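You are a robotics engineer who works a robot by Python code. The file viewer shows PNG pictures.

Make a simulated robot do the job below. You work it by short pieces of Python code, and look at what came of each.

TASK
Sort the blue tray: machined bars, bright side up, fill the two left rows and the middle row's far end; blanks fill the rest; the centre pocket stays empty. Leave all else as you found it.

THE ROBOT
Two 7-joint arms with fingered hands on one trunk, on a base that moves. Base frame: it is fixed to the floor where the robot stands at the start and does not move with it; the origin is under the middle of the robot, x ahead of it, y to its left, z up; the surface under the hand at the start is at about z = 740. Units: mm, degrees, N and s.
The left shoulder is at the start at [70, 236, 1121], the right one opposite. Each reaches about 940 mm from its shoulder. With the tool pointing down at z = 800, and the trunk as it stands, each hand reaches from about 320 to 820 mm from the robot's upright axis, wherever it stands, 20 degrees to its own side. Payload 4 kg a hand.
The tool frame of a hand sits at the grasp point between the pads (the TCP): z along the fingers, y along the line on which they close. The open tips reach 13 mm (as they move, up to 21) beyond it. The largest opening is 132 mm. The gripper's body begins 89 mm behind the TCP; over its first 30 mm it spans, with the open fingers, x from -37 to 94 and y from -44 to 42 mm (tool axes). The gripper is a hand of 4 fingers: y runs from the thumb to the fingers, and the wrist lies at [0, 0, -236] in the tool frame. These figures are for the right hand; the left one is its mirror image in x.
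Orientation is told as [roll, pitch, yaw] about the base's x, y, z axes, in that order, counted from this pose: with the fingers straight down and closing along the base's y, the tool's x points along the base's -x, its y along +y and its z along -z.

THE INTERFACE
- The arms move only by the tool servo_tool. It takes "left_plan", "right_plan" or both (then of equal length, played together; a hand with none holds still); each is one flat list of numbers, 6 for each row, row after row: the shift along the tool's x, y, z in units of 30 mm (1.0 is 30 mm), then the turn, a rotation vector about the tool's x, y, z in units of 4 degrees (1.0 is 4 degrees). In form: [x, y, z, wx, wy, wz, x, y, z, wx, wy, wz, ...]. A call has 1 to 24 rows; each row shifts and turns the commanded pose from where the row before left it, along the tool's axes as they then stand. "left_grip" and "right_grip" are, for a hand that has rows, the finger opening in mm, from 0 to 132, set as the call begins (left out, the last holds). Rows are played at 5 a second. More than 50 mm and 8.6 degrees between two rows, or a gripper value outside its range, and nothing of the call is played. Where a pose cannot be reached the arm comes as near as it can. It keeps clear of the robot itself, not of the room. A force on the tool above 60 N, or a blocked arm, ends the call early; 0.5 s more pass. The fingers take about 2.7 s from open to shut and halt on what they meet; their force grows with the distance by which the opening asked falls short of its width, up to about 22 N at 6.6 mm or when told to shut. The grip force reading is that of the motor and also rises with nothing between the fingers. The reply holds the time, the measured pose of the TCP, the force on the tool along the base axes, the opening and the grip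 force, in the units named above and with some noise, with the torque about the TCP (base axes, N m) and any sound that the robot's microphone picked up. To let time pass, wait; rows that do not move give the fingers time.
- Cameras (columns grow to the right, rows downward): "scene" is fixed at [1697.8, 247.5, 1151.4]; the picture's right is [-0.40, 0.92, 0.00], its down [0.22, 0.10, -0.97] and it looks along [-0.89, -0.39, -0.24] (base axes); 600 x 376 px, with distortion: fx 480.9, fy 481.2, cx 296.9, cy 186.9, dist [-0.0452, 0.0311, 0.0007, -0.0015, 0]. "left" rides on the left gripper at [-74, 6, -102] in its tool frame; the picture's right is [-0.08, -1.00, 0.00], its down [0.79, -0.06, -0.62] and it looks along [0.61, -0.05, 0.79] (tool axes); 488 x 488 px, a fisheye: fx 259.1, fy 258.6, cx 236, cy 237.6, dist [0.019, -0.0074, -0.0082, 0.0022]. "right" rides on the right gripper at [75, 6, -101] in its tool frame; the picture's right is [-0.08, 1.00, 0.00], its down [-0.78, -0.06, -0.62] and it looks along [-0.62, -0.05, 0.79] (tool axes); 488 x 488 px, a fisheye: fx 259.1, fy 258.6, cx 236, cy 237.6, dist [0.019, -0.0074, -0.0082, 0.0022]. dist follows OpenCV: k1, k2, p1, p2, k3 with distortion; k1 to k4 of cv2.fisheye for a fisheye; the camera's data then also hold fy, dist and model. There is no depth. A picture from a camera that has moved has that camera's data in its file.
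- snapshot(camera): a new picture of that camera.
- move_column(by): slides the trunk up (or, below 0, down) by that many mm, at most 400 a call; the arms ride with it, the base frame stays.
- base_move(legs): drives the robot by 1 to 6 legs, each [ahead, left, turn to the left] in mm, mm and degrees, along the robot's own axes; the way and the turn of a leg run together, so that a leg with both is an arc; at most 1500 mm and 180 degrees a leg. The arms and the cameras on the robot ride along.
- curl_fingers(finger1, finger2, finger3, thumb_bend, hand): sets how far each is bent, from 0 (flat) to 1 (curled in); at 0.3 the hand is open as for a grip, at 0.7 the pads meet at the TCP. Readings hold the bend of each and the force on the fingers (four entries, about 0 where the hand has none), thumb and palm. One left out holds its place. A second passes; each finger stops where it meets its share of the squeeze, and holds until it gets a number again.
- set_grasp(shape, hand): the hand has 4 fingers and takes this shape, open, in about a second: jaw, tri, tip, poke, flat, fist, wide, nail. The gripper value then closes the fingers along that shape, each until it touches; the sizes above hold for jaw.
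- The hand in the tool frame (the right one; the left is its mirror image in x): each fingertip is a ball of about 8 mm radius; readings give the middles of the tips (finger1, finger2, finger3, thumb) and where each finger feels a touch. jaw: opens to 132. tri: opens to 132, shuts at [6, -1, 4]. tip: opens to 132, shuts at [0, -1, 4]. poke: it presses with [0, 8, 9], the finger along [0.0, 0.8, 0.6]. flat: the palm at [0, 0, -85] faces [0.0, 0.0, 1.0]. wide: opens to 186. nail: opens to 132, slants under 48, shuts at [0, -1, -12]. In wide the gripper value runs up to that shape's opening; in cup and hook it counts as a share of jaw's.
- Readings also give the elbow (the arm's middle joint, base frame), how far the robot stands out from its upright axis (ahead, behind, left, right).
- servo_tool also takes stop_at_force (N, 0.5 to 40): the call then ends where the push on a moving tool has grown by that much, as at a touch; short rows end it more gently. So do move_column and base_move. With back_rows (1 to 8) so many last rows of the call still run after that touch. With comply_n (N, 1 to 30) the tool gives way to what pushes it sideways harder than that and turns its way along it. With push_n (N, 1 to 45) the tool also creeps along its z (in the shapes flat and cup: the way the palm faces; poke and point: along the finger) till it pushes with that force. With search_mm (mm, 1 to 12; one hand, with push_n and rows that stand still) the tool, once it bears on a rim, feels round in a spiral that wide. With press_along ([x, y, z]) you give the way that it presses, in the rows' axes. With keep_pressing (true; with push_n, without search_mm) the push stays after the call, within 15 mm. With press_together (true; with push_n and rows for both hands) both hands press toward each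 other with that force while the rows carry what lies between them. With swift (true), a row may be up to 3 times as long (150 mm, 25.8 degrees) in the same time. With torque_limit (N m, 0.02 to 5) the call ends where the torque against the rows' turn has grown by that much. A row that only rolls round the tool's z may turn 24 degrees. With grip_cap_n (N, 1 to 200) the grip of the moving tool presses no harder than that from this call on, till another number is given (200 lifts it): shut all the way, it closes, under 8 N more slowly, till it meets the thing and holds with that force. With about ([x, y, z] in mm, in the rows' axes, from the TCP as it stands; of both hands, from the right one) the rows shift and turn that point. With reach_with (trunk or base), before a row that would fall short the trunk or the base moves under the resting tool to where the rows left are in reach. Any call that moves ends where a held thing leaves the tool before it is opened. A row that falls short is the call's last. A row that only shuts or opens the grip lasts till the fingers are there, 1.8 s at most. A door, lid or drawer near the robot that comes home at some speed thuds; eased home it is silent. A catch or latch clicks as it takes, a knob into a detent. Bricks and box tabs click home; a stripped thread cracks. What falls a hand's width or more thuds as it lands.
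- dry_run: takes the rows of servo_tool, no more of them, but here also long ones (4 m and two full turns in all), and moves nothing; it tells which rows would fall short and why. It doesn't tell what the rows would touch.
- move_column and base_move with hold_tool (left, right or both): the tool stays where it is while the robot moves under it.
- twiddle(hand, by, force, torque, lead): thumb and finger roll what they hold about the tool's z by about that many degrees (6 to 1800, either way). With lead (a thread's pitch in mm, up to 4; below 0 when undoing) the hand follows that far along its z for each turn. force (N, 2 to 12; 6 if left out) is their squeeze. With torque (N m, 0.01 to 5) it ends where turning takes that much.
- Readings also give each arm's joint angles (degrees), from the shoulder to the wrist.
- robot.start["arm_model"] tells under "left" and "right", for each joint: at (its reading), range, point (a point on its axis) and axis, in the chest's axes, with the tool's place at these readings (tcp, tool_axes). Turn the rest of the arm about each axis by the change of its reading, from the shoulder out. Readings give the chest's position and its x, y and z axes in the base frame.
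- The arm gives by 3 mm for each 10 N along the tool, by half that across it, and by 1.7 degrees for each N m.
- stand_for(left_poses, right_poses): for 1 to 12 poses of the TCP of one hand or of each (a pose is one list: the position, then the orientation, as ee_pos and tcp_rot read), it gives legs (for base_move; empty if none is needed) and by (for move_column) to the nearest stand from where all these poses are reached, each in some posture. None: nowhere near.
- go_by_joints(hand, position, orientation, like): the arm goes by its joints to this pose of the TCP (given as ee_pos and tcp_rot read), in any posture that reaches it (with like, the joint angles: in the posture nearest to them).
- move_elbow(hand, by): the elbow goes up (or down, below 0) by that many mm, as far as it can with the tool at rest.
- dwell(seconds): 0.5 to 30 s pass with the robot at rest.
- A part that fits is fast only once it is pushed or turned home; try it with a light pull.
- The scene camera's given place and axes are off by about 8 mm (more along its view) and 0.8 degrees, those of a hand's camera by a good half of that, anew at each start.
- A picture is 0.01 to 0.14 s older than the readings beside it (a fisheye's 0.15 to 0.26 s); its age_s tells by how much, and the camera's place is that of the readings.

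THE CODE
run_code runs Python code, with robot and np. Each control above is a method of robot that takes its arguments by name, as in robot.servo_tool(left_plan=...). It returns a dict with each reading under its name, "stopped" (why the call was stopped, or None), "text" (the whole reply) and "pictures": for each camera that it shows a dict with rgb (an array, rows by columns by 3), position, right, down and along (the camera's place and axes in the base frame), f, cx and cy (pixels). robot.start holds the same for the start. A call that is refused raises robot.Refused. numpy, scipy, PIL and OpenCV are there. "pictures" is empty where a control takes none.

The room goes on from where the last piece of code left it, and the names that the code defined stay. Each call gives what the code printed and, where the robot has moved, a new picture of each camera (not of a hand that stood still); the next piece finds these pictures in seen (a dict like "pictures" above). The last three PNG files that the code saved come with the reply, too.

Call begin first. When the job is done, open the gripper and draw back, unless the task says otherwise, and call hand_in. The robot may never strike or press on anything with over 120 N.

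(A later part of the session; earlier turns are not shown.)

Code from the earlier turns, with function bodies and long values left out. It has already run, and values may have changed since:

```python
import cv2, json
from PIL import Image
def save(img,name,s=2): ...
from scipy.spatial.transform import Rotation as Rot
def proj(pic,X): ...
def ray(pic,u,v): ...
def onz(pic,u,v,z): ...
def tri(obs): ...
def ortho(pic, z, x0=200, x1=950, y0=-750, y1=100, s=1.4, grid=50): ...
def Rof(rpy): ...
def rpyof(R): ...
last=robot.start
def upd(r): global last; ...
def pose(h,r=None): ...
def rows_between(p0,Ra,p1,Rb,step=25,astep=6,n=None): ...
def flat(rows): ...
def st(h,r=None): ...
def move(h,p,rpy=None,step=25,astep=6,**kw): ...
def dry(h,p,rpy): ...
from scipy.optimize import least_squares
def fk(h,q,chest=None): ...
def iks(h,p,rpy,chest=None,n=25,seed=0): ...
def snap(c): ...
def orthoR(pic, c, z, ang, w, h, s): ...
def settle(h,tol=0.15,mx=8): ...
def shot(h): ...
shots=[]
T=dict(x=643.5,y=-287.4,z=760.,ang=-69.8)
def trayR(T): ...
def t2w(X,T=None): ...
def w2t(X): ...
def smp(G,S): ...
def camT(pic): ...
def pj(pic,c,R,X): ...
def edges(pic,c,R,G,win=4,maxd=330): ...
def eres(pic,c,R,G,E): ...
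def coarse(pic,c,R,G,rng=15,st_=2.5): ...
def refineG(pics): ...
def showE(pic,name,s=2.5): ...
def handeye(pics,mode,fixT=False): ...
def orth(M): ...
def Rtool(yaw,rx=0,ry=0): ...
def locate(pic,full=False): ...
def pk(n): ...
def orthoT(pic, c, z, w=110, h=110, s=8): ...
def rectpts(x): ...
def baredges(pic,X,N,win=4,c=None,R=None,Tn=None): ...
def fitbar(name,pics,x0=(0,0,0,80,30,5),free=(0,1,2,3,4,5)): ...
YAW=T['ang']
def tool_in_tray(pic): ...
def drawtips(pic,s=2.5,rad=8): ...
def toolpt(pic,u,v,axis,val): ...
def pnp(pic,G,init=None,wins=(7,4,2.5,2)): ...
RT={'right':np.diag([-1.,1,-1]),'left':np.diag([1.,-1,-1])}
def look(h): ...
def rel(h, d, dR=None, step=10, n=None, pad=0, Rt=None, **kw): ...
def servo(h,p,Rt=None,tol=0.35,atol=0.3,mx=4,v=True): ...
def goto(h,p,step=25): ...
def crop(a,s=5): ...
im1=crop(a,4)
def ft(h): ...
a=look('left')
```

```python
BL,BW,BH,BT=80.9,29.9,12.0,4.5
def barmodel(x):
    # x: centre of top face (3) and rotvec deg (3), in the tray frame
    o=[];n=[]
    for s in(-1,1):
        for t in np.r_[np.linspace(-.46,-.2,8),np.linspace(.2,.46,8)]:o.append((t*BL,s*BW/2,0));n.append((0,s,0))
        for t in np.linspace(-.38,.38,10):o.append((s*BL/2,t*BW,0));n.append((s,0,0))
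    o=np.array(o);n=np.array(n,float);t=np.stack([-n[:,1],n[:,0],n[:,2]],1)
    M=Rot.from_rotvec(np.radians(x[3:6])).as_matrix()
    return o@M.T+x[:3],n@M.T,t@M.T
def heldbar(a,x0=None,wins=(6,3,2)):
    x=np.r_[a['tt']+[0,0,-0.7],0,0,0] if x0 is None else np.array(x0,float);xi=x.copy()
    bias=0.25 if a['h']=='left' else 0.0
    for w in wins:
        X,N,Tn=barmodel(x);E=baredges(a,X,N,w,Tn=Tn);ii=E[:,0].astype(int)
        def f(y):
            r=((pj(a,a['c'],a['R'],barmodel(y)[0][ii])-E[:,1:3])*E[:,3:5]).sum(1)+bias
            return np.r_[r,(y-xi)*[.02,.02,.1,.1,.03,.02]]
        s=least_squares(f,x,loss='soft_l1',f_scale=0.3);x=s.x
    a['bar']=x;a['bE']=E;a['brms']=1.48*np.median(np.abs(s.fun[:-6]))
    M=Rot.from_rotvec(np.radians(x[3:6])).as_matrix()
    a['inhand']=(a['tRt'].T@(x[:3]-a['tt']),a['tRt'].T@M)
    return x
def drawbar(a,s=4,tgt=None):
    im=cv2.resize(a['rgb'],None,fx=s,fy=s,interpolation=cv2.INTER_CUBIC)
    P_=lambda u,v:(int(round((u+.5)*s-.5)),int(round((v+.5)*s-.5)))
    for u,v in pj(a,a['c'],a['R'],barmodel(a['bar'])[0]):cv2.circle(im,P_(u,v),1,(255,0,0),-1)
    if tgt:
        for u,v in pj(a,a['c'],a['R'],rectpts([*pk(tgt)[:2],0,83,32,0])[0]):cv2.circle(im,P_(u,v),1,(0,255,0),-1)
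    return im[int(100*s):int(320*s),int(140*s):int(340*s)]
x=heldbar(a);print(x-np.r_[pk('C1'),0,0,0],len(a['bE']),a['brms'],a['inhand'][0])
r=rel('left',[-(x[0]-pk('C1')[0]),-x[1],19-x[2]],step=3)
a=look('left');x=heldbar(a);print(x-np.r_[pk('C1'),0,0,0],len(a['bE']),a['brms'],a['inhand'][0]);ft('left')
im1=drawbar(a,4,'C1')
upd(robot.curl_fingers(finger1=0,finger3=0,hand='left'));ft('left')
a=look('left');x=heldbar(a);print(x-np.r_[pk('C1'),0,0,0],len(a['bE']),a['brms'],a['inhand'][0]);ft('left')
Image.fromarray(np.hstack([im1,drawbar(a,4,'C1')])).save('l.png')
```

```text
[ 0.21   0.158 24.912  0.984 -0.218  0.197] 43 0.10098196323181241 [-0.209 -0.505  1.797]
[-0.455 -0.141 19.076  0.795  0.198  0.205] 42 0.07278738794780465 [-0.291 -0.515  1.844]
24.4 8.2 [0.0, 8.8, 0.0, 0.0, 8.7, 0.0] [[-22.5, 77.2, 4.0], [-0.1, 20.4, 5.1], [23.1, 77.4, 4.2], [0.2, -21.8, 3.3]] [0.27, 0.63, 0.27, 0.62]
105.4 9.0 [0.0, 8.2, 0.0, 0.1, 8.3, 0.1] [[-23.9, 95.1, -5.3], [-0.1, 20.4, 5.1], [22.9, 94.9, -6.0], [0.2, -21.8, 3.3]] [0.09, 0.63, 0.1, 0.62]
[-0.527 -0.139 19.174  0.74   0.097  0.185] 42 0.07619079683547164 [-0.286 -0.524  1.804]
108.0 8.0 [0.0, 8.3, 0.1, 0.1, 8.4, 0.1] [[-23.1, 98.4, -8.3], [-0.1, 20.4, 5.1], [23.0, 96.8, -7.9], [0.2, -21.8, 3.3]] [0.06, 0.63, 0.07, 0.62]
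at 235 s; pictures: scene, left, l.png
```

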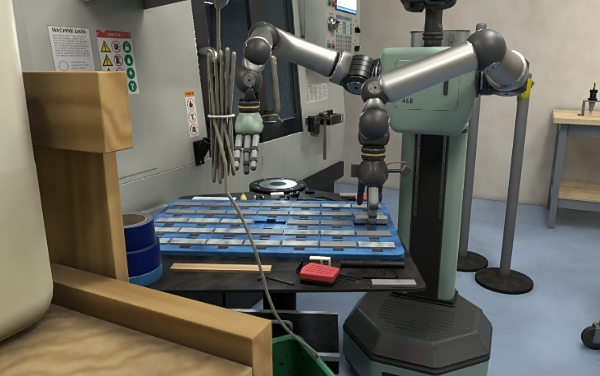

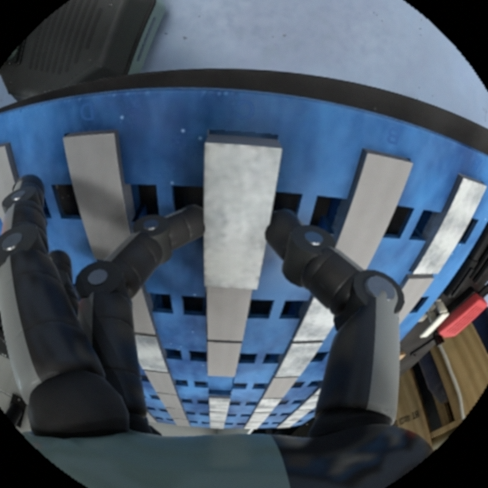

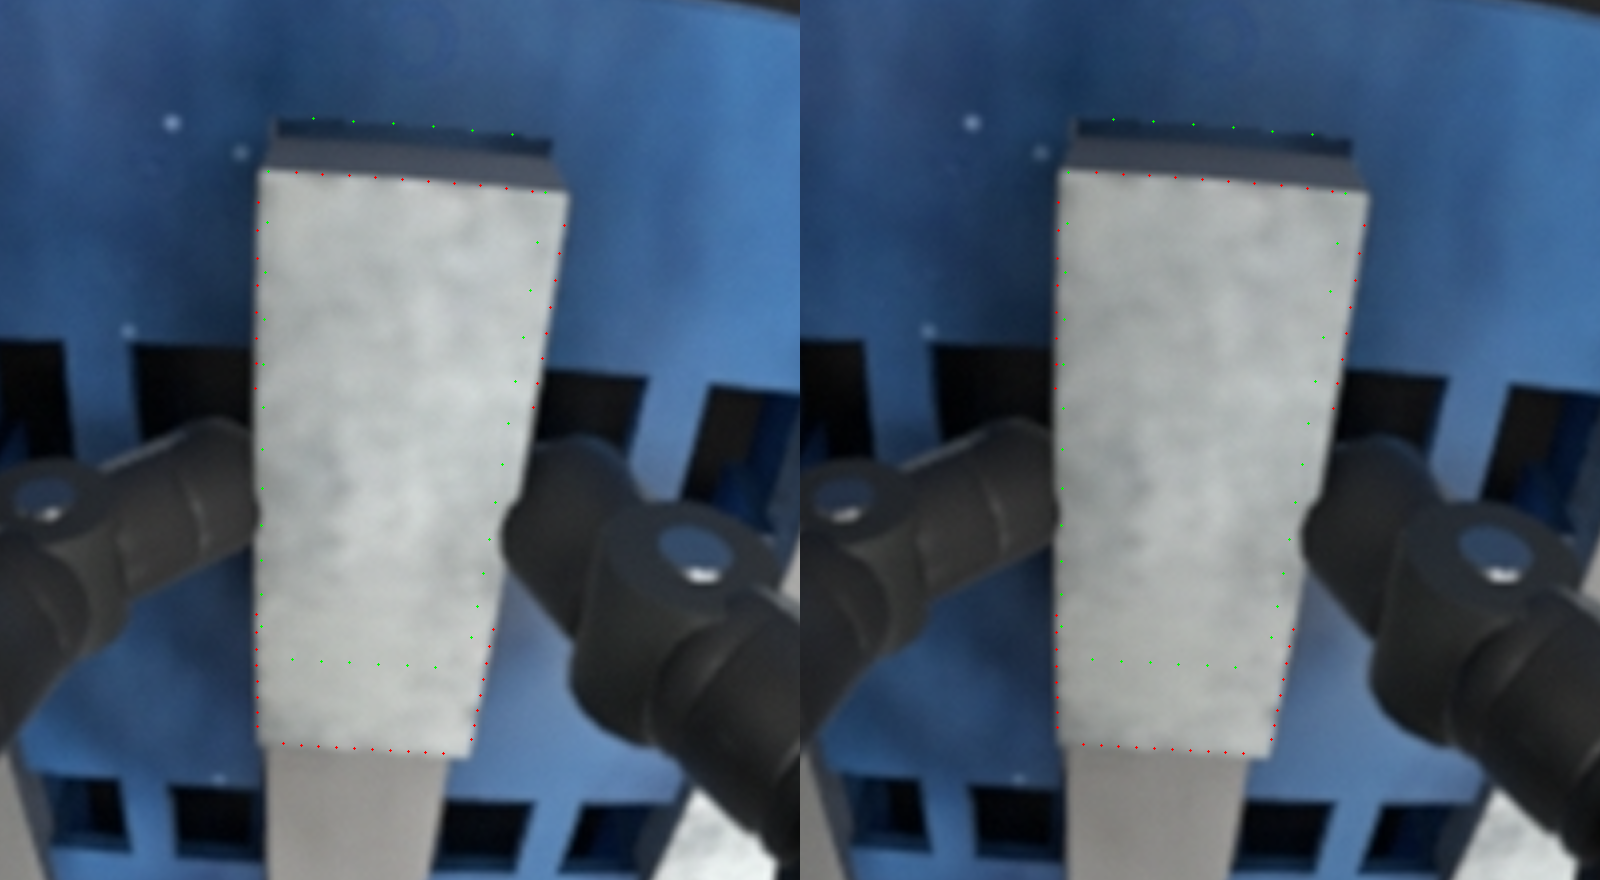

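```python
for p in shots[-11:]:
    if p['h']=='left' and 'tt' in p and p['tt'][2]<9:
        print('in pocket',p['tt'][2].round(1),heldbar(p,np.r_[pk('C1')+[0,0,4.5],0,0,0])-np.r_[pk('C1'),0,0,0])
upd(robot.servo_tool(right_plan=[0]*6*14,right_grip=22,grip_cap_n=12));ft('right')
upd(robot.dwell(seconds=1));ft('right')
upd(robot.curl_fingers(finger1=0,finger3=0,hand='right'));ft('right')
upd(robot.dwell(seconds=1));ft('right')
upd(robot.servo_tool(right_plan=[0]*6*2,right_grip=32));ft('right');print(last['clock'])
for i in range(3):upd(robot.dwell(seconds=0.5));ft('right')
upd(robot.dwell(seconds=12))
a=look('left');x=heldbar(a);print(x-np.r_[pk('C1'),0,0,0],len(a['bE']),a['brms'],a['inhand'][0]);ft('left')
```

```text
in pocket 7.7 [ 0.091 -0.282  3.796 -0.271 -0.401  0.194]
in pocket 6.8 [ 0.125 -0.196  3.73  -0.12  -0.523  0.136]
in pocket 5.1 [ 0.241 -0.961  3.641 -0.342 -0.597 -0.111]
23.0 0.0 [0.0, 0.1, 0.0, 0.1, 0.0, 0.0] [[22.7, 101.2, -11.2], [0.2, 19.0, 5.3], [-22.7, 102.9, -11.9], [0.3, -20.6, 2.4]] [0.02, 0.63, 0.0, 0.63]
23.0 0.0 [0.0, 0.0, 0.0, 0.0, 0.0, 0.0] [[22.7, 101.2, -11.2], [0.2, 19.0, 5.3], [-22.7, 102.9, -11.9], [0.3, -20.6, 2.4]] [0.02, 0.63, 0.0, 0.63]
112.4 0.0 [0.0, 0.1, 0.1, 0.1, 0.0, 0.1] [[22.7, 104.6, -12.6], [0.2, 19.0, 5.3], [-23.3, 105.7, -15.0], [0.3, -20.6, 2.4]] [0.0, 0.63, 0.0, 0.63]
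112.4 0.0 [0.1, 0.0, 0.1, 0.0, 0.1, 0.0] [[22.7, 104.6, -12.6], [0.2, 19.0, 5.3], [-23.3, 105.7, -15.0], [0.3, -20.6, 2.4]] [0.0, 0.63, 0.0, 0.63]
32.3 0.0 [0.0, 0.0, 0.0, 0.0, 0.0, 0.0] [[22.2, 103.7, -11.8], [-0.5, 24.3, 5.3], [-22.6, 102.3, -12.3], [0.2, -25.8, 4.5]] [0.01, 0.6, 0.0, 0.6]
245.0
32.3 0.1 [0.1, 0.0, 0.0, 0.1, 0.0, 0.0] [[22.2, 103.7, -11.8], [-0.5, 24.3, 5.3], [-22.6, 102.3, -12.3], [0.2, -25.8, 4.5]] [0.01, 0.6, 0.0, 0.6]
32.3 0.0 [0.0, 0.0, 0.0, 0.0, 0.0, 0.0] [[22.2, 103.7, -11.8], [-0.5, 24.3, 5.3], [-22.6, 102.3, -12.3], [0.2, -25.8, 4.5]] [0.01, 0.6, 0.0, 0.6]
32.3 0.0 [0.1, 0.1, 0.1, 0.0, 0.0, 0.0] [[22.2, 103.7, -11.8], [-0.5, 24.3, 5.3], [-22.6, 102.3, -12.3], [0.2, -25.8, 4.5]] [0.01, 0.6, 0.0, 0.6]
[-0.524 -0.163 19.167  0.766  0.105  0.18 ] 42 0.07674823272589223 [-0.284 -0.523  1.806]
108.0 7.9 [0.0, 8.3, 0.0, 0.0, 8.3, 0.0] [[-23.1, 98.4, -8.3], [-0.1, 20.4, 5.1], [23.0, 96.8, -7.9], [0.2, -21.8, 3.3]] [0.06, 0.63, 0.07, 0.62]
at 260 s; pictures: scene, right
```

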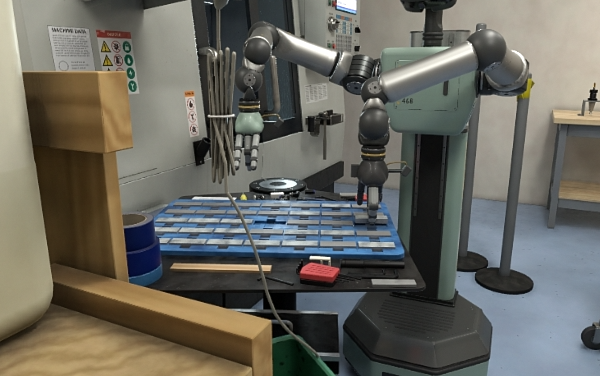

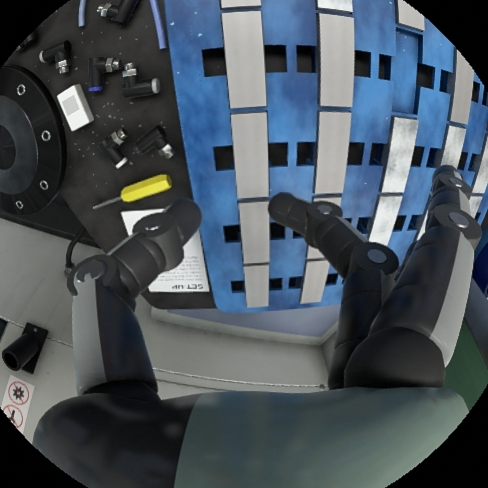

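```python
BIAS={'left':0.0,'right':0.0}
def heldbar(a,x0=None,wins=(6,3,2)):
    x=np.r_[a['tt']+[0,0,-1],0,0,0] if x0 is None else np.array(x0,float);xi=x.copy()
    bias=BIAS[a['h']]
    for w in wins:
        X,N,Tn=barmodel(x);E=baredges(a,X,N,w,Tn=Tn);ii=E[:,0].astype(int)
        def f(y):
            r=((pj(a,a['c'],a['R'],barmodel(y)[0][ii])-E[:,1:3])*E[:,3:5]).sum(1)+bias
            return np.r_[r,(y-xi)*[.02,.02,.1,.1,.03,.02]]
        s=least_squares(f,x,loss='soft_l1',f_scale=0.3);x=s.x
    a['bar']=x;a['bE']=E;a['brms']=1.48*np.median(np.abs(s.fun[:-6]))
    M=Rot.from_rotvec(np.radians(x[3:6])).as_matrix()
    a['inhand']=(a['tRt'].T@(x[:3]-a['tt']),a['tRt'].T@M)
    return x
for p in shots[-12:]:
    if p['h']=='left' and 'tt' in p and p['tt'][2]<9:
        print('in pocket',p['tt'][2].round(1),heldbar(p,np.r_[pk('C1')+[0,0,4.5],0,0,0])-np.r_[pk('C1'),0,0,0])
heldbar(a);Lin=a['inhand'];print(Lin[0])
rel('left',[0,0,50],step=8)
move('left',[500,240,850],step=15);st('left')
print(dry('right',t2w(pk('A2')+[0,0,50]),[0,0,YAW]));print(dry('right',t2w(pk('A2')+[0,0,5]),[0,0,YAW]))
goto('right',pk('A2')+[0,0,50]);goto('right',pk('A2')+[0,0,24],10)
a=servo('right',pk('A2')+[-0.3,0,22]);st('right');ft('right');print(last['right_joint angles'])
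print(heldbar(a,np.r_[pk('A2')+[0,0,4.5],0,0,0])-np.r_[pk('A2'),0,0,0])
Image.fromarray(crop(a)).save('r.png')
```

```text
in pocket 7.7 [-0.273 -0.329  4.467 -0.205 -0.206  0.202]
in pocket 6.8 [-0.22  -0.234  4.364  0.034 -0.338  0.136]
in pocket 5.1 [-0.105 -1.003  4.274 -0.247 -0.421 -0.115]
[-0.585 -0.484  1.055]
left t 266.2 pos [499.0, 239.9, 849.2] rot [-0.2, -0.1, 110.4] F [-0.3, -0.8, -1.5] M [-0.01, 0.01, 0.01] w 108.0 gf 7.0 ff [0.0, 8.0, 0.1, 0.1, 8.0, 0.0]
right hand would fall short: row 12 (row 12: joint 3 at its end (1 is at the shoulder); short by 27.0 mm and 0.0 degrees; another posture of the arm reaches the last pose; with reach_with the robot looks for a place from which the rows are in reach)
right fingertips at the last pose, as now bent (base frame): [[819.0, -24.0, 822.0], [753.0, -73.0, 805.0], [835.0, -67.0, 822.0], [706.0, -91.0, 806.0]]
right hand would fall short: row 12 (row 12: joint 3 at its end (1 is at the shoulder); short by 29.0 mm and 0.0 degrees; another posture of the arm reaches the last pose; with reach_with the robot looks for a place from which the rows are in reach)
right fingertips at the last pose, as now bent (base frame): [[819.0, -24.0, 777.0], [753.0, -73.0, 760.0], [835.0, -67.0, 777.0], [706.0, -90.0, 761.0]]
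 err [ -8.82  16.03 -24.21] [ 0.04 -0.13  0.08] 211 0.16
 err [ -6.52  14.98 -22.36] [ 0.43 -0.56  0.1 ] 205 0.17
 err [ -5.44  14.86 -20.37] [ 0.41 -0.6   0.1 ] 207 0.16
 err [ -3.9   14.76 -18.93] [ 0.41 -0.6   0.09] 210 0.17
 err [ -2.61  14.7  -17.54] [ 0.2  -0.85 -0.23] 208 0.16
right t 279.9 pos [717.3, -88.5, 798.1] rot [0.2, 0.8, -70.0] F [-0.4, -0.4, 0.0] M [-0.01, 0.02, -0.02] w 32.7 gf 0.0 ff [0.1, 0.0, 0.0, 0.1, 0.1, 0.0]
32.7 0.0 [0.1, 0.0, 0.0, 0.1, 0.1, 0.0] [[22.2, 103.7, -11.8], [-0.5, 24.3, 5.3], [-22.6, 102.3, -12.3], [0.2, -25.8, 4.5]] [0.01, 0.6, 0.0, 0.6]
[96.3, -10.9, -145.7, 25.5, -63.1, 53.5, 117.0]
[-0.039  0.083  3.357 -0.056 -1.04   0.312]
at 280 s; pictures: scene, right, left, r.png
```

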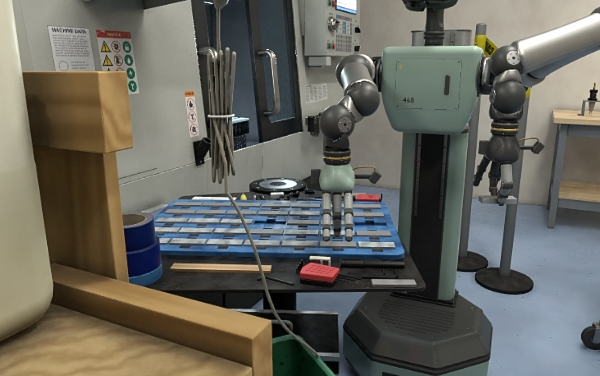

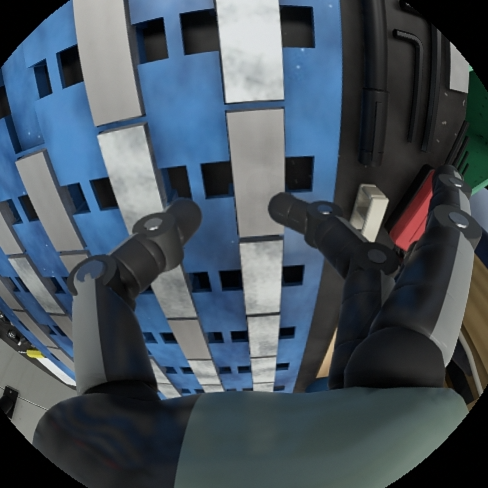

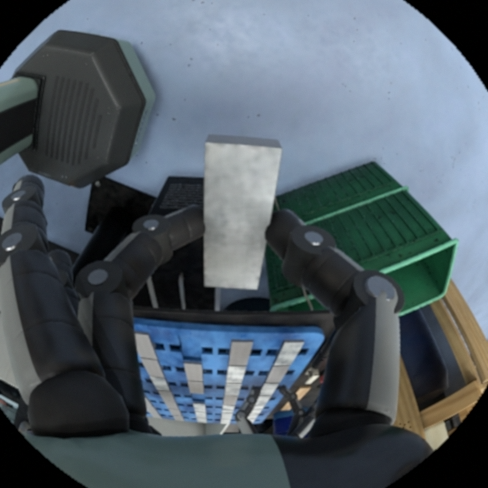

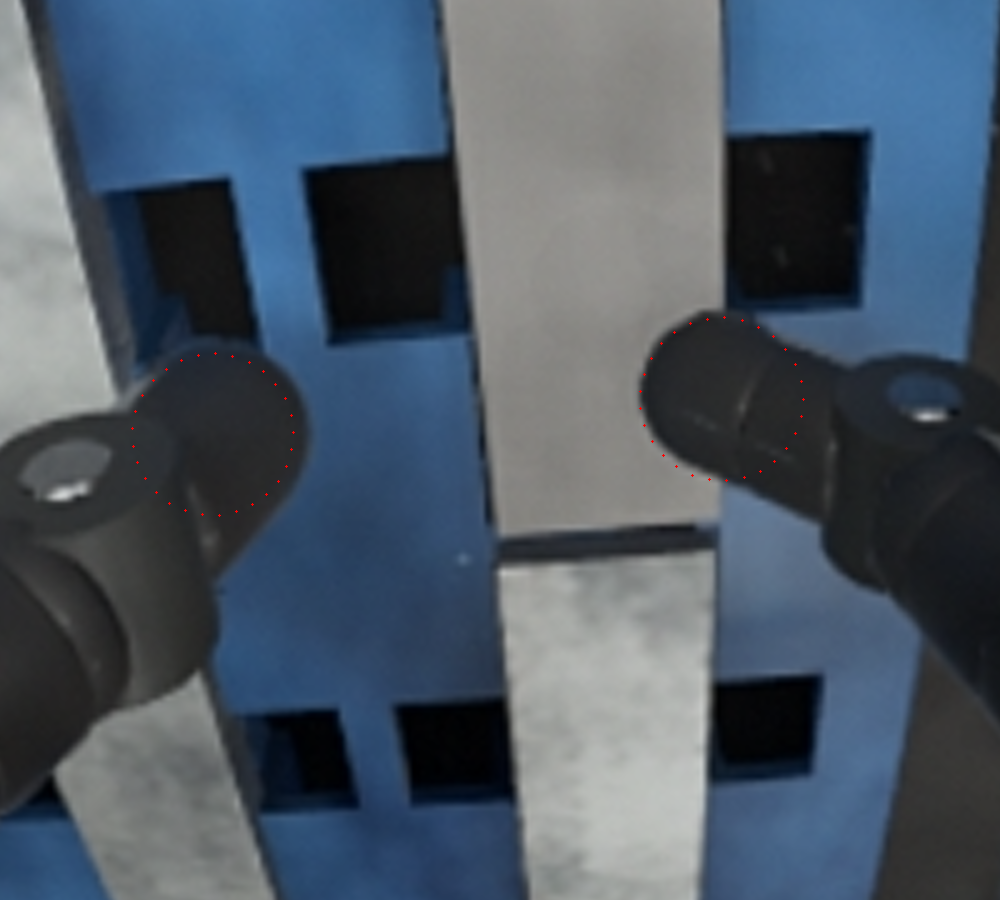

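```python
r=rel('right',[20,-50,50],step=10);st('right')
r=goto('right',pk('C3')+[0,0,90]);st('right');print(last['right_joint angles'])
Lp=snap('left')
Image.fromarray(ortho(Lp,0,x0=-400,x1=1000,y0=-800,y1=500,s=0.8,grid=100)).save('f.png')
poses=[[*t2w(pk(n)+[0,0,z]),0,0,YAW] for n in('A2','B1','C1','B4','D3','E2') for z in(4,60)]
print(robot.stand_for(right_poses=[[float(v) for v in p] for p in poses])['text'])
for dx in(0,50,80):
  for ch in (1120,1080):
    for n in('A2','B1','C1','E2'):
        qs=[q for q in iks('right',t2w(pk(n)+[0,0,5]),[0,0,YAW],[4+dx,0,ch],n=6) if q[2]<-80]
        print(dx,ch,n,[np.round(q) for q in qs])
```

```text
right t 282.5 pos [677.3, -125.5, 847.6] rot [0.2, 0.8, -70.0] F [0.2, -0.4, -0.1] M [0.03, 0.01, -0.01] w 32.7 gf 0.1 ff [0.0, 0.1, 0.0, 0.0, 0.1, 0.1]
right t 284.9 pos [617.9, -210.7, 847.8] rot [-0.2, 0.3, -69.4] F [0.5, 0.3, 0.5] M [0.0, -0.03, 0.03] w 32.7 gf 0.0 ff [0.0, 0.0, 0.0, 0.0, 0.0, 0.0]
[109.7, 26.9, -118.5, 79.0, -74.2, 20.9, 120.1]
legs: [[150.0, 75.0, 0.0]]
by: 100.0
0 1120 A2 []
0 1120 B1 [array([  95.,    1., -113.,   56.,  -74.,   17.,  126.])]
0 1120 C1 [array([  99.,   13., -112.,   83.,  -71.,   11.,  140.])]
0 1120 E2 [array([ 102.,   40., -114.,  118.,  -71.,    1.,  146.])]
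0 1080 A2 []
0 1080 B1 [array([ 104.,   -0., -121.,   61.,  -69.,   27.,  132.])]
0 1080 C1 [array([ 107.,   12., -116.,   86.,  -68.,   18.,  144.])]
0 1080 E2 [array([ 111.,   39., -118.,  120.,  -70.,    7.,  148.])]
50 1120 A2 [array([  93.,   -3., -116.,   35.,  -76.,   23.,  109.])]
50 1120 B1 [array([ 100.,    6., -116.,   75.,  -68.,   16.,  140.])]
50 1120 C1 [array([ 100.,   16., -112.,   96.,  -70.,    8.,  149.])]
50 1120 E2 [array([ 105.,   41., -117.,  128.,  -69.,   -2.,  153.])]
50 1080 A2 [array([  98.,   -2., -120.,   40.,  -76.,   28.,  113.])]
50 1080 B1 [array([ 105.,    7., -115.,   77.,  -70.,   19.,  141.])]
50 1080 C1 [array([ 107.,   16., -113.,   99.,  -69.,   13.,  151.])]
50 1080 E2 []
80 1120 A2 [array([  95.,    5., -113.,   54.,  -74.,   17.,  120.])]
80 1120 B1 [array([ 100.,    9., -113.,   84.,  -69.,   12.,  144.])]
80 1120 C1 [array([ 101.,   17., -112.,  103.,  -69.,    6.,  155.])]
80 1120 E2 [array([ 103.,   43., -115.,  134.,  -72.,   -4.,  158.])]
80 1080 A2 [array([ 102.,    5., -119.,   58.,  -72.,   25.,  124.])]
80 1080 B1 [array([ 105.,    9., -114.,   86.,  -70.,   16.,  146.])]
80 1080 C1 [array([ 107.,   17., -113.,  105.,  -69.,   11.,  157.])]
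80 1080 E2 [array([ 111.,   43., -116.,  136.,  -71.,    3.,  160.])]
at 285 s; pictures: scene, right, f.png
```

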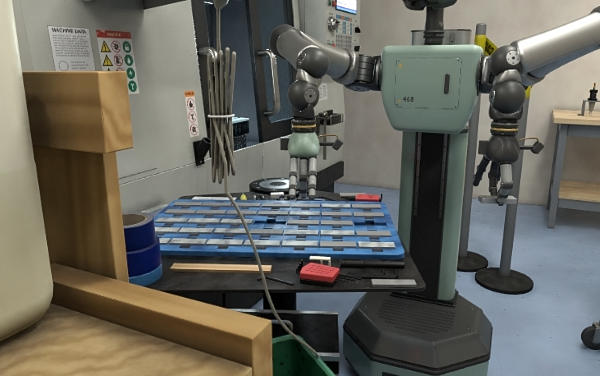

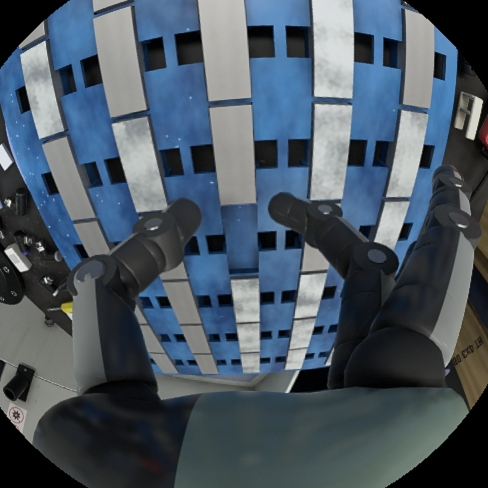

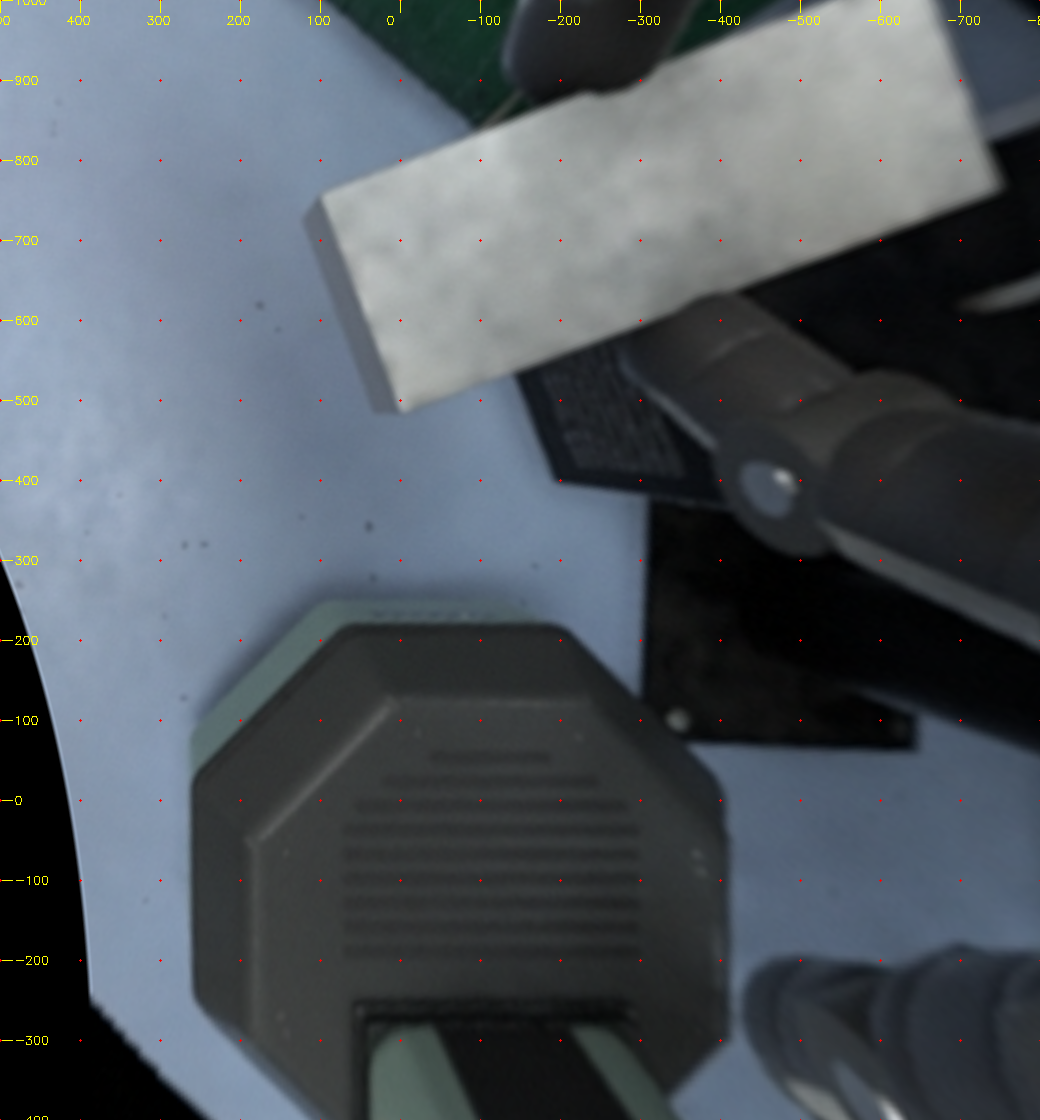

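```python
r=upd(robot.base_move(legs=[[80,25,0]]));print(r['robot x, y, heading']);st('right');st('left')
a=shot('right');locate(a,True);a['tt'],a['tRt']=tool_in_tray(a);print(len(a['E']),a['rms'],a['tt'],w2t(a['tp']),np.degrees(Rot.from_matrix(a['tRt'].T@trayR(T).T@a['tR']).as_rotvec()))
print(dry('right',t2w(pk('A2')+[0,0,5]),[0,0,YAW]))
```

```text
[81.1, 25.3, -0.2]
right t 286.7 pos [699.0, -186.5, 850.7] rot [-0.1, 0.3, -69.4] F [0.5, -0.4, 0.2] M [0.03, -0.02, 0.01] w 32.7 gf 0.1 ff [0.1, 0.0, 0.1, 0.0, 0.1, 0.0]
left t 286.7 pos [577.3, 265.8, 849.0] rot [-0.2, 0.0, 110.4] F [-0.3, 0.4, -1.2] M [-0.04, 0.01, 0.0] w 108.1 gf 7.9 ff [0.0, 8.1, 0.0, 0.0, 8.1, 0.0]
296 0.1756460815877727 [-84.282  83.73   90.152] [-83.278  84.437  91.4  ] [ 0.204  0.052 -0.019]
every row is in reach
right fingertips at the last pose, as now bent (base frame): [[818.0, -23.0, 775.0], [752.0, -72.0, 758.0], [834.0, -67.0, 776.0], [705.0, -90.0, 759.0]]
at 288 s; pictures: scene, right, left
```

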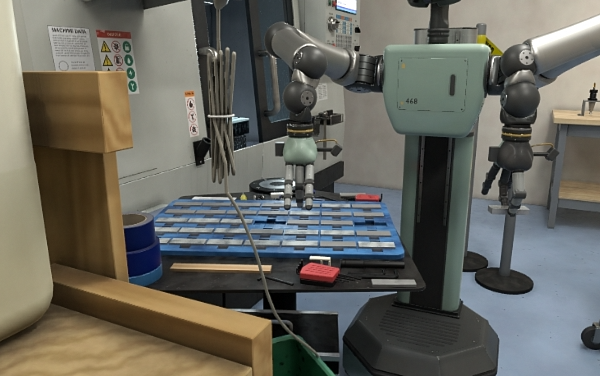

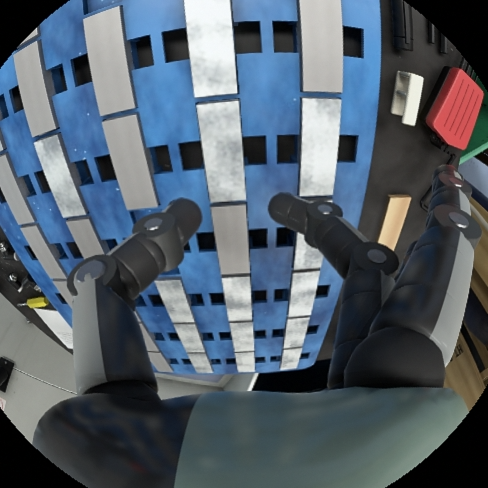

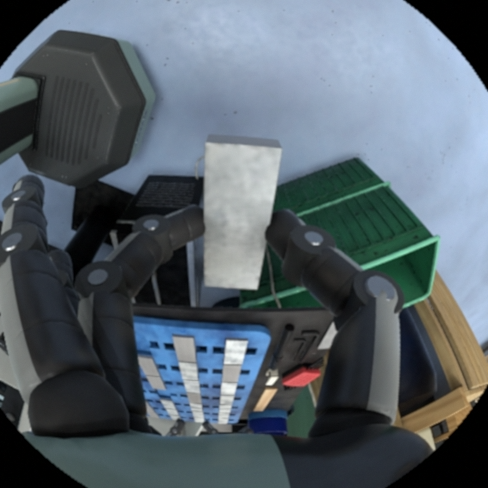

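```python
a1=a
goto('right',pk('A2')+[0,40,70]);a2=look('right')
goto('right',pk('A2')+[0,0,45]);a3=look('right')
Image.fromarray(np.hstack([orthoT(p,(-172,235),0,130,170,4) for p in (a1,a2,a3)])).save('o.png')
```

```text
at 294 s; pictures: scene, right, o.png
```

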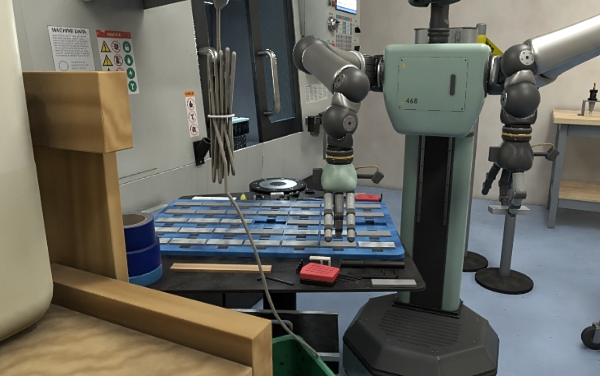

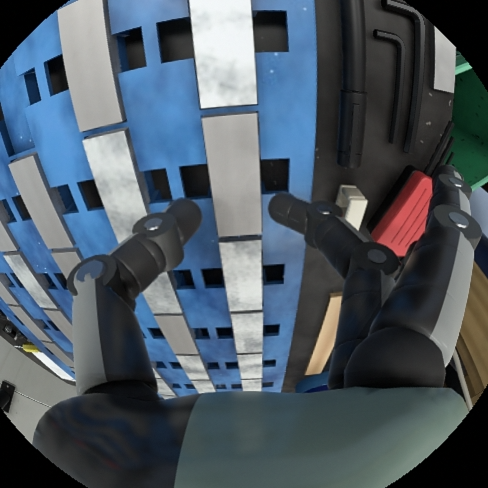

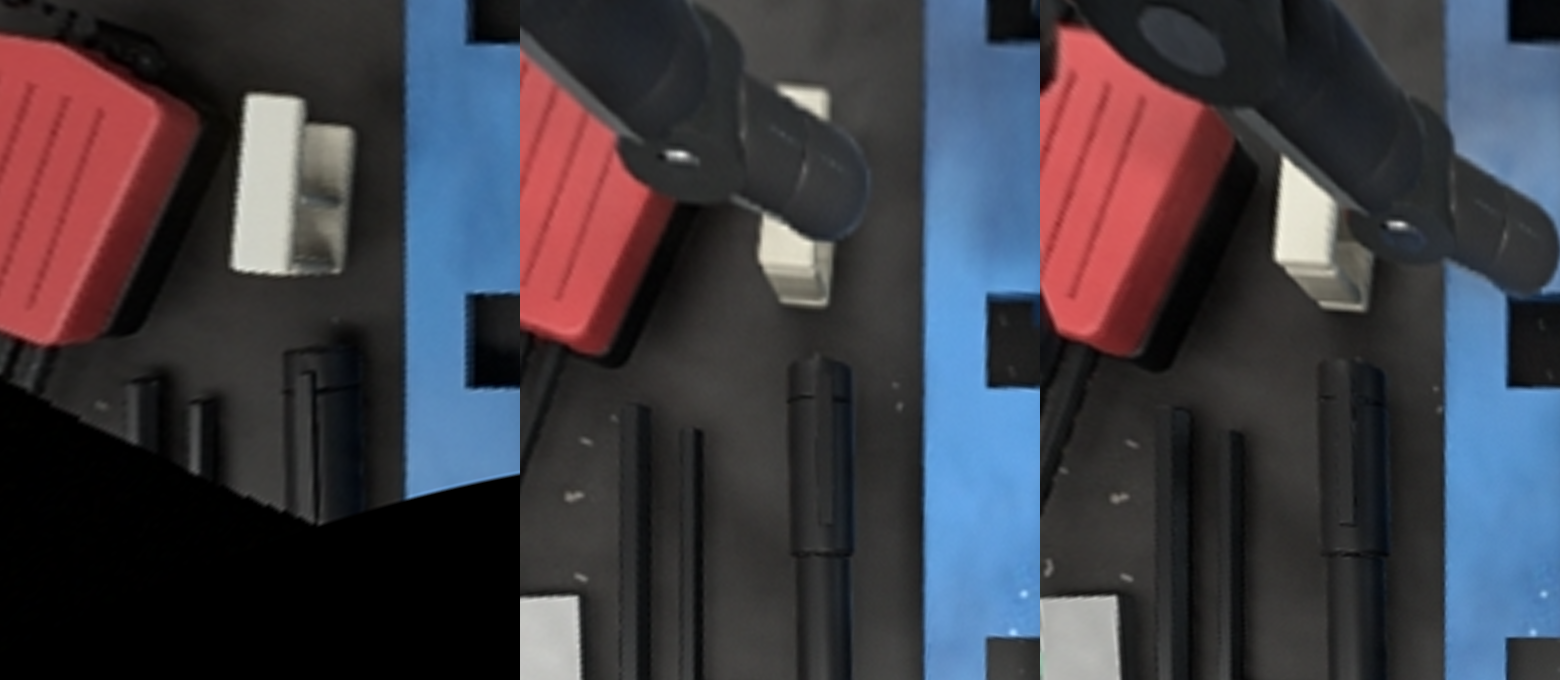

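```python
RA=np.diag([-1.,1,-1]);RB=np.diag([1.,-1,-1])
def turn(h,p,Rt,via=20.3):
    move(h,t2w(p),[0,0,via],astep=6);RT[h]=Rt;return goto(h,p)
def goto(h,p,step=25):
    rpy=rpyof(trayR(T)@RT[h]);d=dry(h,t2w(p),rpy).split('\n')[0]
    if 'every row' not in d: raise RuntimeError(d)
    return move(h,t2w(p),rpy,step=step)
turn('right',pk('A2')+[0,-20,70],RB)
goto('right',pk('A2')+[0,0,24],10)
upd(robot.servo_tool(right_plan=[0]*6*6,right_grip=32))
a=servo('right',pk('A2')+[-0.3,-0.5,19]);st('right');ft('right');print(last['right_joint angles'])
for b_ in(0,-0.15,-0.3):
    BIAS['right']=b_;print(b_,heldbar(a,np.r_[pk('A2')+[0,0,4.5],0,0,0])-np.r_[pk('A2'),0,0,0],len(a['bE']))
Image.fromarray(crop(a)).save('r.png')
```

```text
err [ 1.41 -0.35 -4.31] [-0.03  0.06  0.11] 119 0.19
 err [-0.01 -0.85 -0.03] [0.03 0.04 0.12] 113 0.15
 err [ 0.08 -0.28 -0.17] [-0.01  0.05  0.11] 112 0.14
right t 308.5 pos [729.2, -81.1, 778.7] rot [0.0, -0.1, 110.4] F [-0.1, -0.2, -0.2] M [0.02, 0.01, 0.0] w 32.7 gf 0.1 ff [0.1, 0.1, 0.0, 0.0, 0.1, 0.1]
32.7 0.1 [0.1, 0.1, 0.0, 0.0, 0.1, 0.1] [[22.2, 103.7, -11.8], [-0.5, 24.3, 5.3], [-22.6, 102.3, -12.3], [0.2, -25.8, 4.5]] [0.01, 0.6, 0.0, 0.6]
[103.9, 7.5, -128.4, 64.8, -61.4, 27.4, -50.8]
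0 [-1.439  0.026  3.186 -0.115  0.12   0.276] 32
-0.15 [-0.94  -0.005  3.93  -0.166  0.024  0.28 ] 32
-0.3 [ 0.002 -0.002  4.442 -0.231  0.915  0.358] 33
at 308 s; pictures: scene, right, r.png
```

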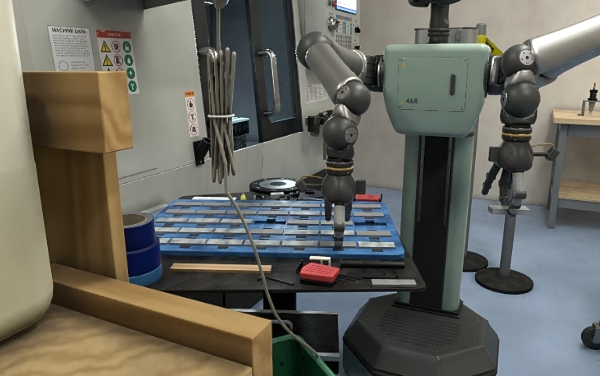

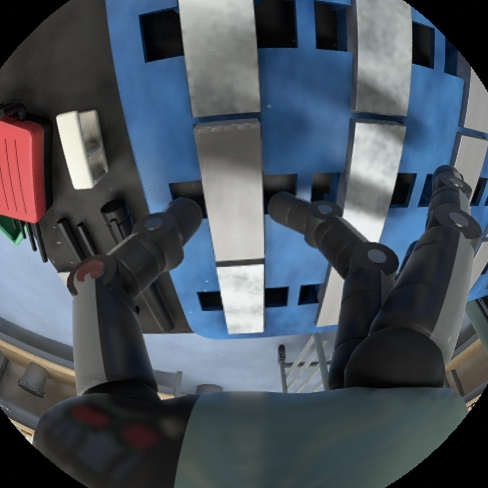

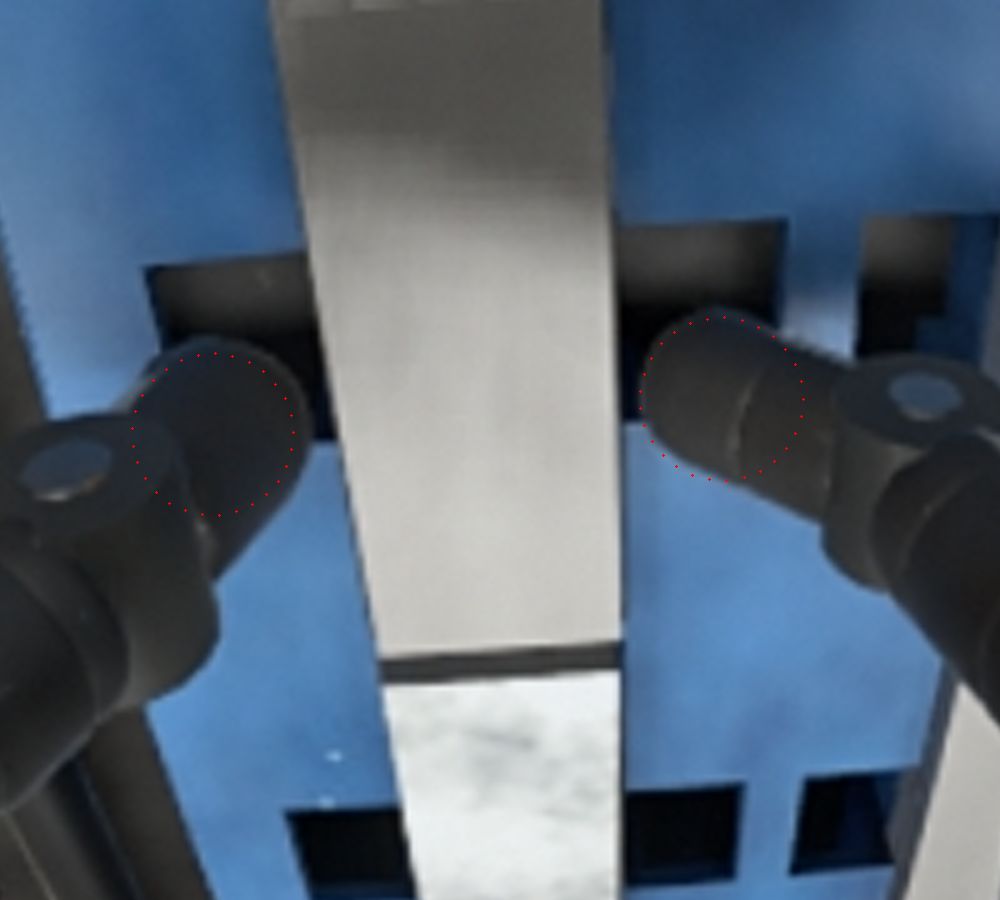

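```python
BIAS['right']=-0.27
r=rel('right',[0,0,-11.5],step=1.5,stop_at_force=3);st('right')
a=look('right');print(a['tt']-pk('A2'));ft('right')
d=pk('A2')+[-0.3,-0.3,4.8]-a['tt']
r=rel('right',d,step=0.7,stop_at_force=5);st('right')
a=look('right');print(a['tt']-pk('A2'));ft('right')
r=upd(robot.servo_tool(right_plan=[0]*6*6,right_grip=21,grip_cap_n=12));st('right')
a=look('right');print(a['tt']-pk('A2'));ft('right');print(last.get('right_touch'))
Image.fromarray(crop(a)).save('r.png')
```

```text
right t 310.4 pos [727.0, -81.8, 767.4] rot [0.0, -0.1, 110.4] F [0.5, -0.3, 1.2] M [0.03, 0.0, 0.01] w 32.3 gf 0.2 ff [0.0, 0.3, 0.0, 0.0, 0.1, 0.0]
[-0.155 -0.943  8.817]
31.7 0.1 [0.0, 0.8, 0.0, 0.0, 0.1, 0.0] [[22.2, 103.7, -11.8], [0.5, 24.4, 4.8], [-22.6, 102.3, -12.3], [0.1, -25.9, 4.5]] [0.01, 0.6, 0.0, 0.6]
STOPPED: stopped in row 6 (right hand): the force on the tool changed by as much as was asked; the commanded pose now lies on the row's line, as far along as the tool got
right t 314.1 pos [730.5, -81.3, 765.6] rot [0.0, -0.1, 110.4] F [0.3, -0.7, 1.2] M [0.0, 0.03, 0.01] w 30.8 gf 0.2 ff [0.0, 2.4, 0.1, 0.0, 3.2, 0.1]
[ 0.094 -0.167  7.208]
30.3 0.0 [0.1, 3.7, 0.0, 0.1, 5.0, 0.1] [[22.2, 103.7, -11.8], [-0.6, 22.7, 4.7], [-22.6, 102.3, -12.3], [-0.1, -25.2, 3.0]] [0.01, 0.61, 0.0, 0.61]
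right t 317.2 pos [728.1, -81.3, 765.3] rot [0.4, 0.0, 110.4] F [-2.3, -0.5, 1.6] M [-0.11, 0.22, -0.03] w 26.5 gf 11.6 ff [2.6, 9.6, 2.0, 0.0, 11.4, 0.0]
[-0.18  -1.116  6.758]
26.5 12.1 [2.8, 9.8, 1.9, 0.1, 11.4, 0.0] [[23.0, 90.9, -4.1], [-0.3, 19.6, 5.4], [-23.2, 92.1, -3.3], [0.3, -21.9, 2.7]] [0.13, 0.63, 0.11, 0.62]
[[23.2, 88.0, 2.2], [0.0, 15.2, 4.7], [-22.8, 88.5, 2.7], [0.2, -15.3, 2.9]]
at 318 s; pictures: scene, right, r.png
```

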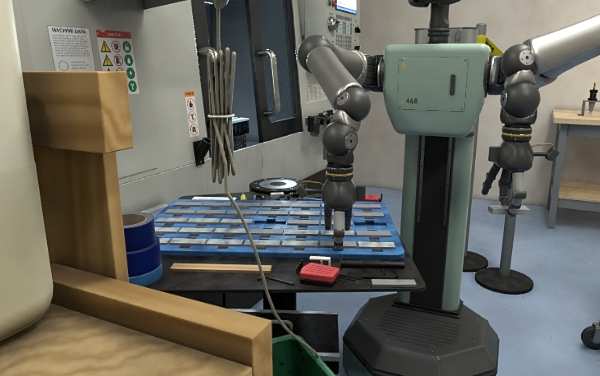

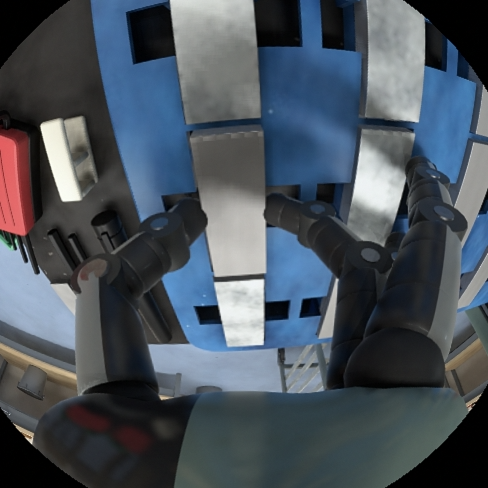

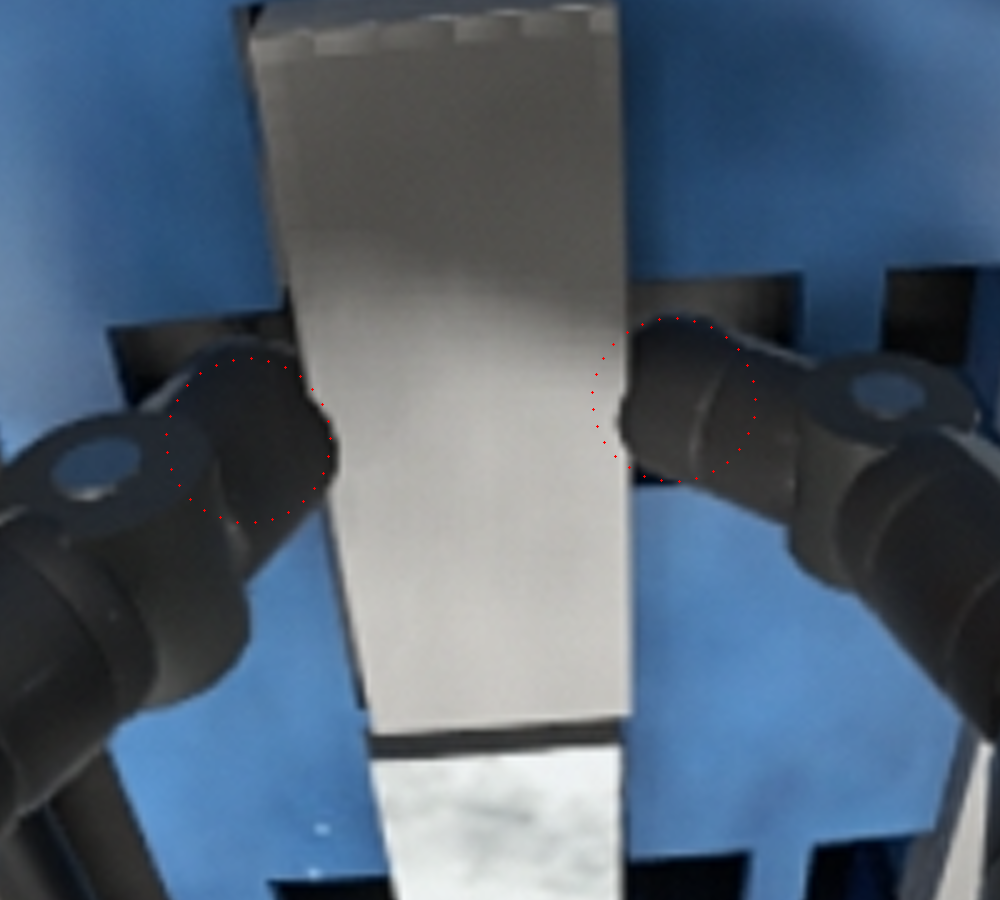

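```python
r=upd(robot.servo_tool(right_plan=[0]*6*4,right_grip=29));st('right');ft('right')
r=rel('right',[0,0,-2.2],step=0.6,pad=2);st('right');ft('right')
a=look('right');print(a['tt']-pk('A2'));st('right');ft('right')
r=upd(robot.servo_tool(right_plan=[0]*6*6,right_grip=21,grip_cap_n=12));st('right')
upd(robot.curl_fingers(finger1=0,finger3=0,hand='right'))
a=look('right');print(a['tt']-pk('A2'));st('right');ft('right');print(last.get('right_touch'))
Image.fromarray(crop(a)).save('r.png')
```

```text
right t 319.5 pos [728.3, -81.1, 765.5] rot [0.2, -0.2, 110.5] F [-1.2, -0.3, 2.9] M [-0.07, 0.21, 0.01] w 28.2 gf 0.1 ff [1.3, 0.9, 1.5, 0.1, 0.8, 0.0]
28.2 0.1 [1.3, 0.9, 1.5, 0.1, 0.8, 0.0] [[23.4, 92.2, -4.3], [-0.5, 22.3, 4.2], [-23.2, 92.1, -3.3], [0.9, -24.4, 2.6]] [0.12, 0.62, 0.11, 0.61]
right t 321.2 pos [727.9, -81.8, 763.1] rot [0.1, -0.2, 110.4] F [-3.1, 0.3, 4.0] M [-0.07, 0.22, 0.0] w 29.1 gf 2.2 ff [1.3, 4.4, 2.4, 0.1, 2.3, 0.0]
29.1 2.2 [1.3, 4.4, 2.4, 0.1, 2.3, 0.0] [[23.3, 92.5, -4.1], [-0.1, 19.5, 4.5], [-23.4, 92.3, -3.8], [0.9, -24.4, 2.6]] [0.11, 0.63, 0.1, 0.61]
[ 0.118 -0.079  5.223]
right t 323.3 pos [729.3, -81.3, 763.8] rot [0.0, -0.1, 110.3] F [-0.4, -0.2, 2.7] M [-0.02, 0.05, -0.01] w 29.4 gf 1.2 ff [0.0, 4.0, 0.0, 0.1, 3.2, 0.1]
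29.4 1.2 [0.0, 4.0, 0.0, 0.1, 3.2, 0.1] [[22.9, 97.7, -7.0], [0.2, 21.6, 5.1], [-22.8, 99.9, -10.3], [0.9, -24.4, 2.6]] [0.06, 0.62, 0.04, 0.61]
right t 324.8 pos [728.4, -82.5, 763.4] rot [0.5, 0.0, 110.3] F [-2.3, -0.3, 3.1] M [-0.06, 0.07, 0.01] w 26.7 gf 12.2 ff [1.8, 10.5, 2.5, 0.0, 11.3, 0.0]
[ 0.179 -0.385  4.722]
right t 326.7 pos [728.5, -81.3, 763.7] rot [0.3, 0.1, 110.4] F [0.6, 1.2, 0.4] M [-0.01, 0.02, 0.01] w 110.4 gf 10.6 ff [0.0, 10.5, 0.0, 0.0, 10.6, 0.0]
110.4 10.6 [0.0, 10.5, 0.0, 0.0, 10.6, 0.0] [[22.4, 100.2, -10.0], [-0.1, 20.2, 5.0], [-22.8, 103.1, -13.4], [-0.1, -23.0, 2.7]] [0.03, 0.63, 0.01, 0.61]
[None, [0.3, 14.6, 5.5], None, [0.5, -15.7, 3.4]]
at 327 s; pictures: scene, right, r.png
```

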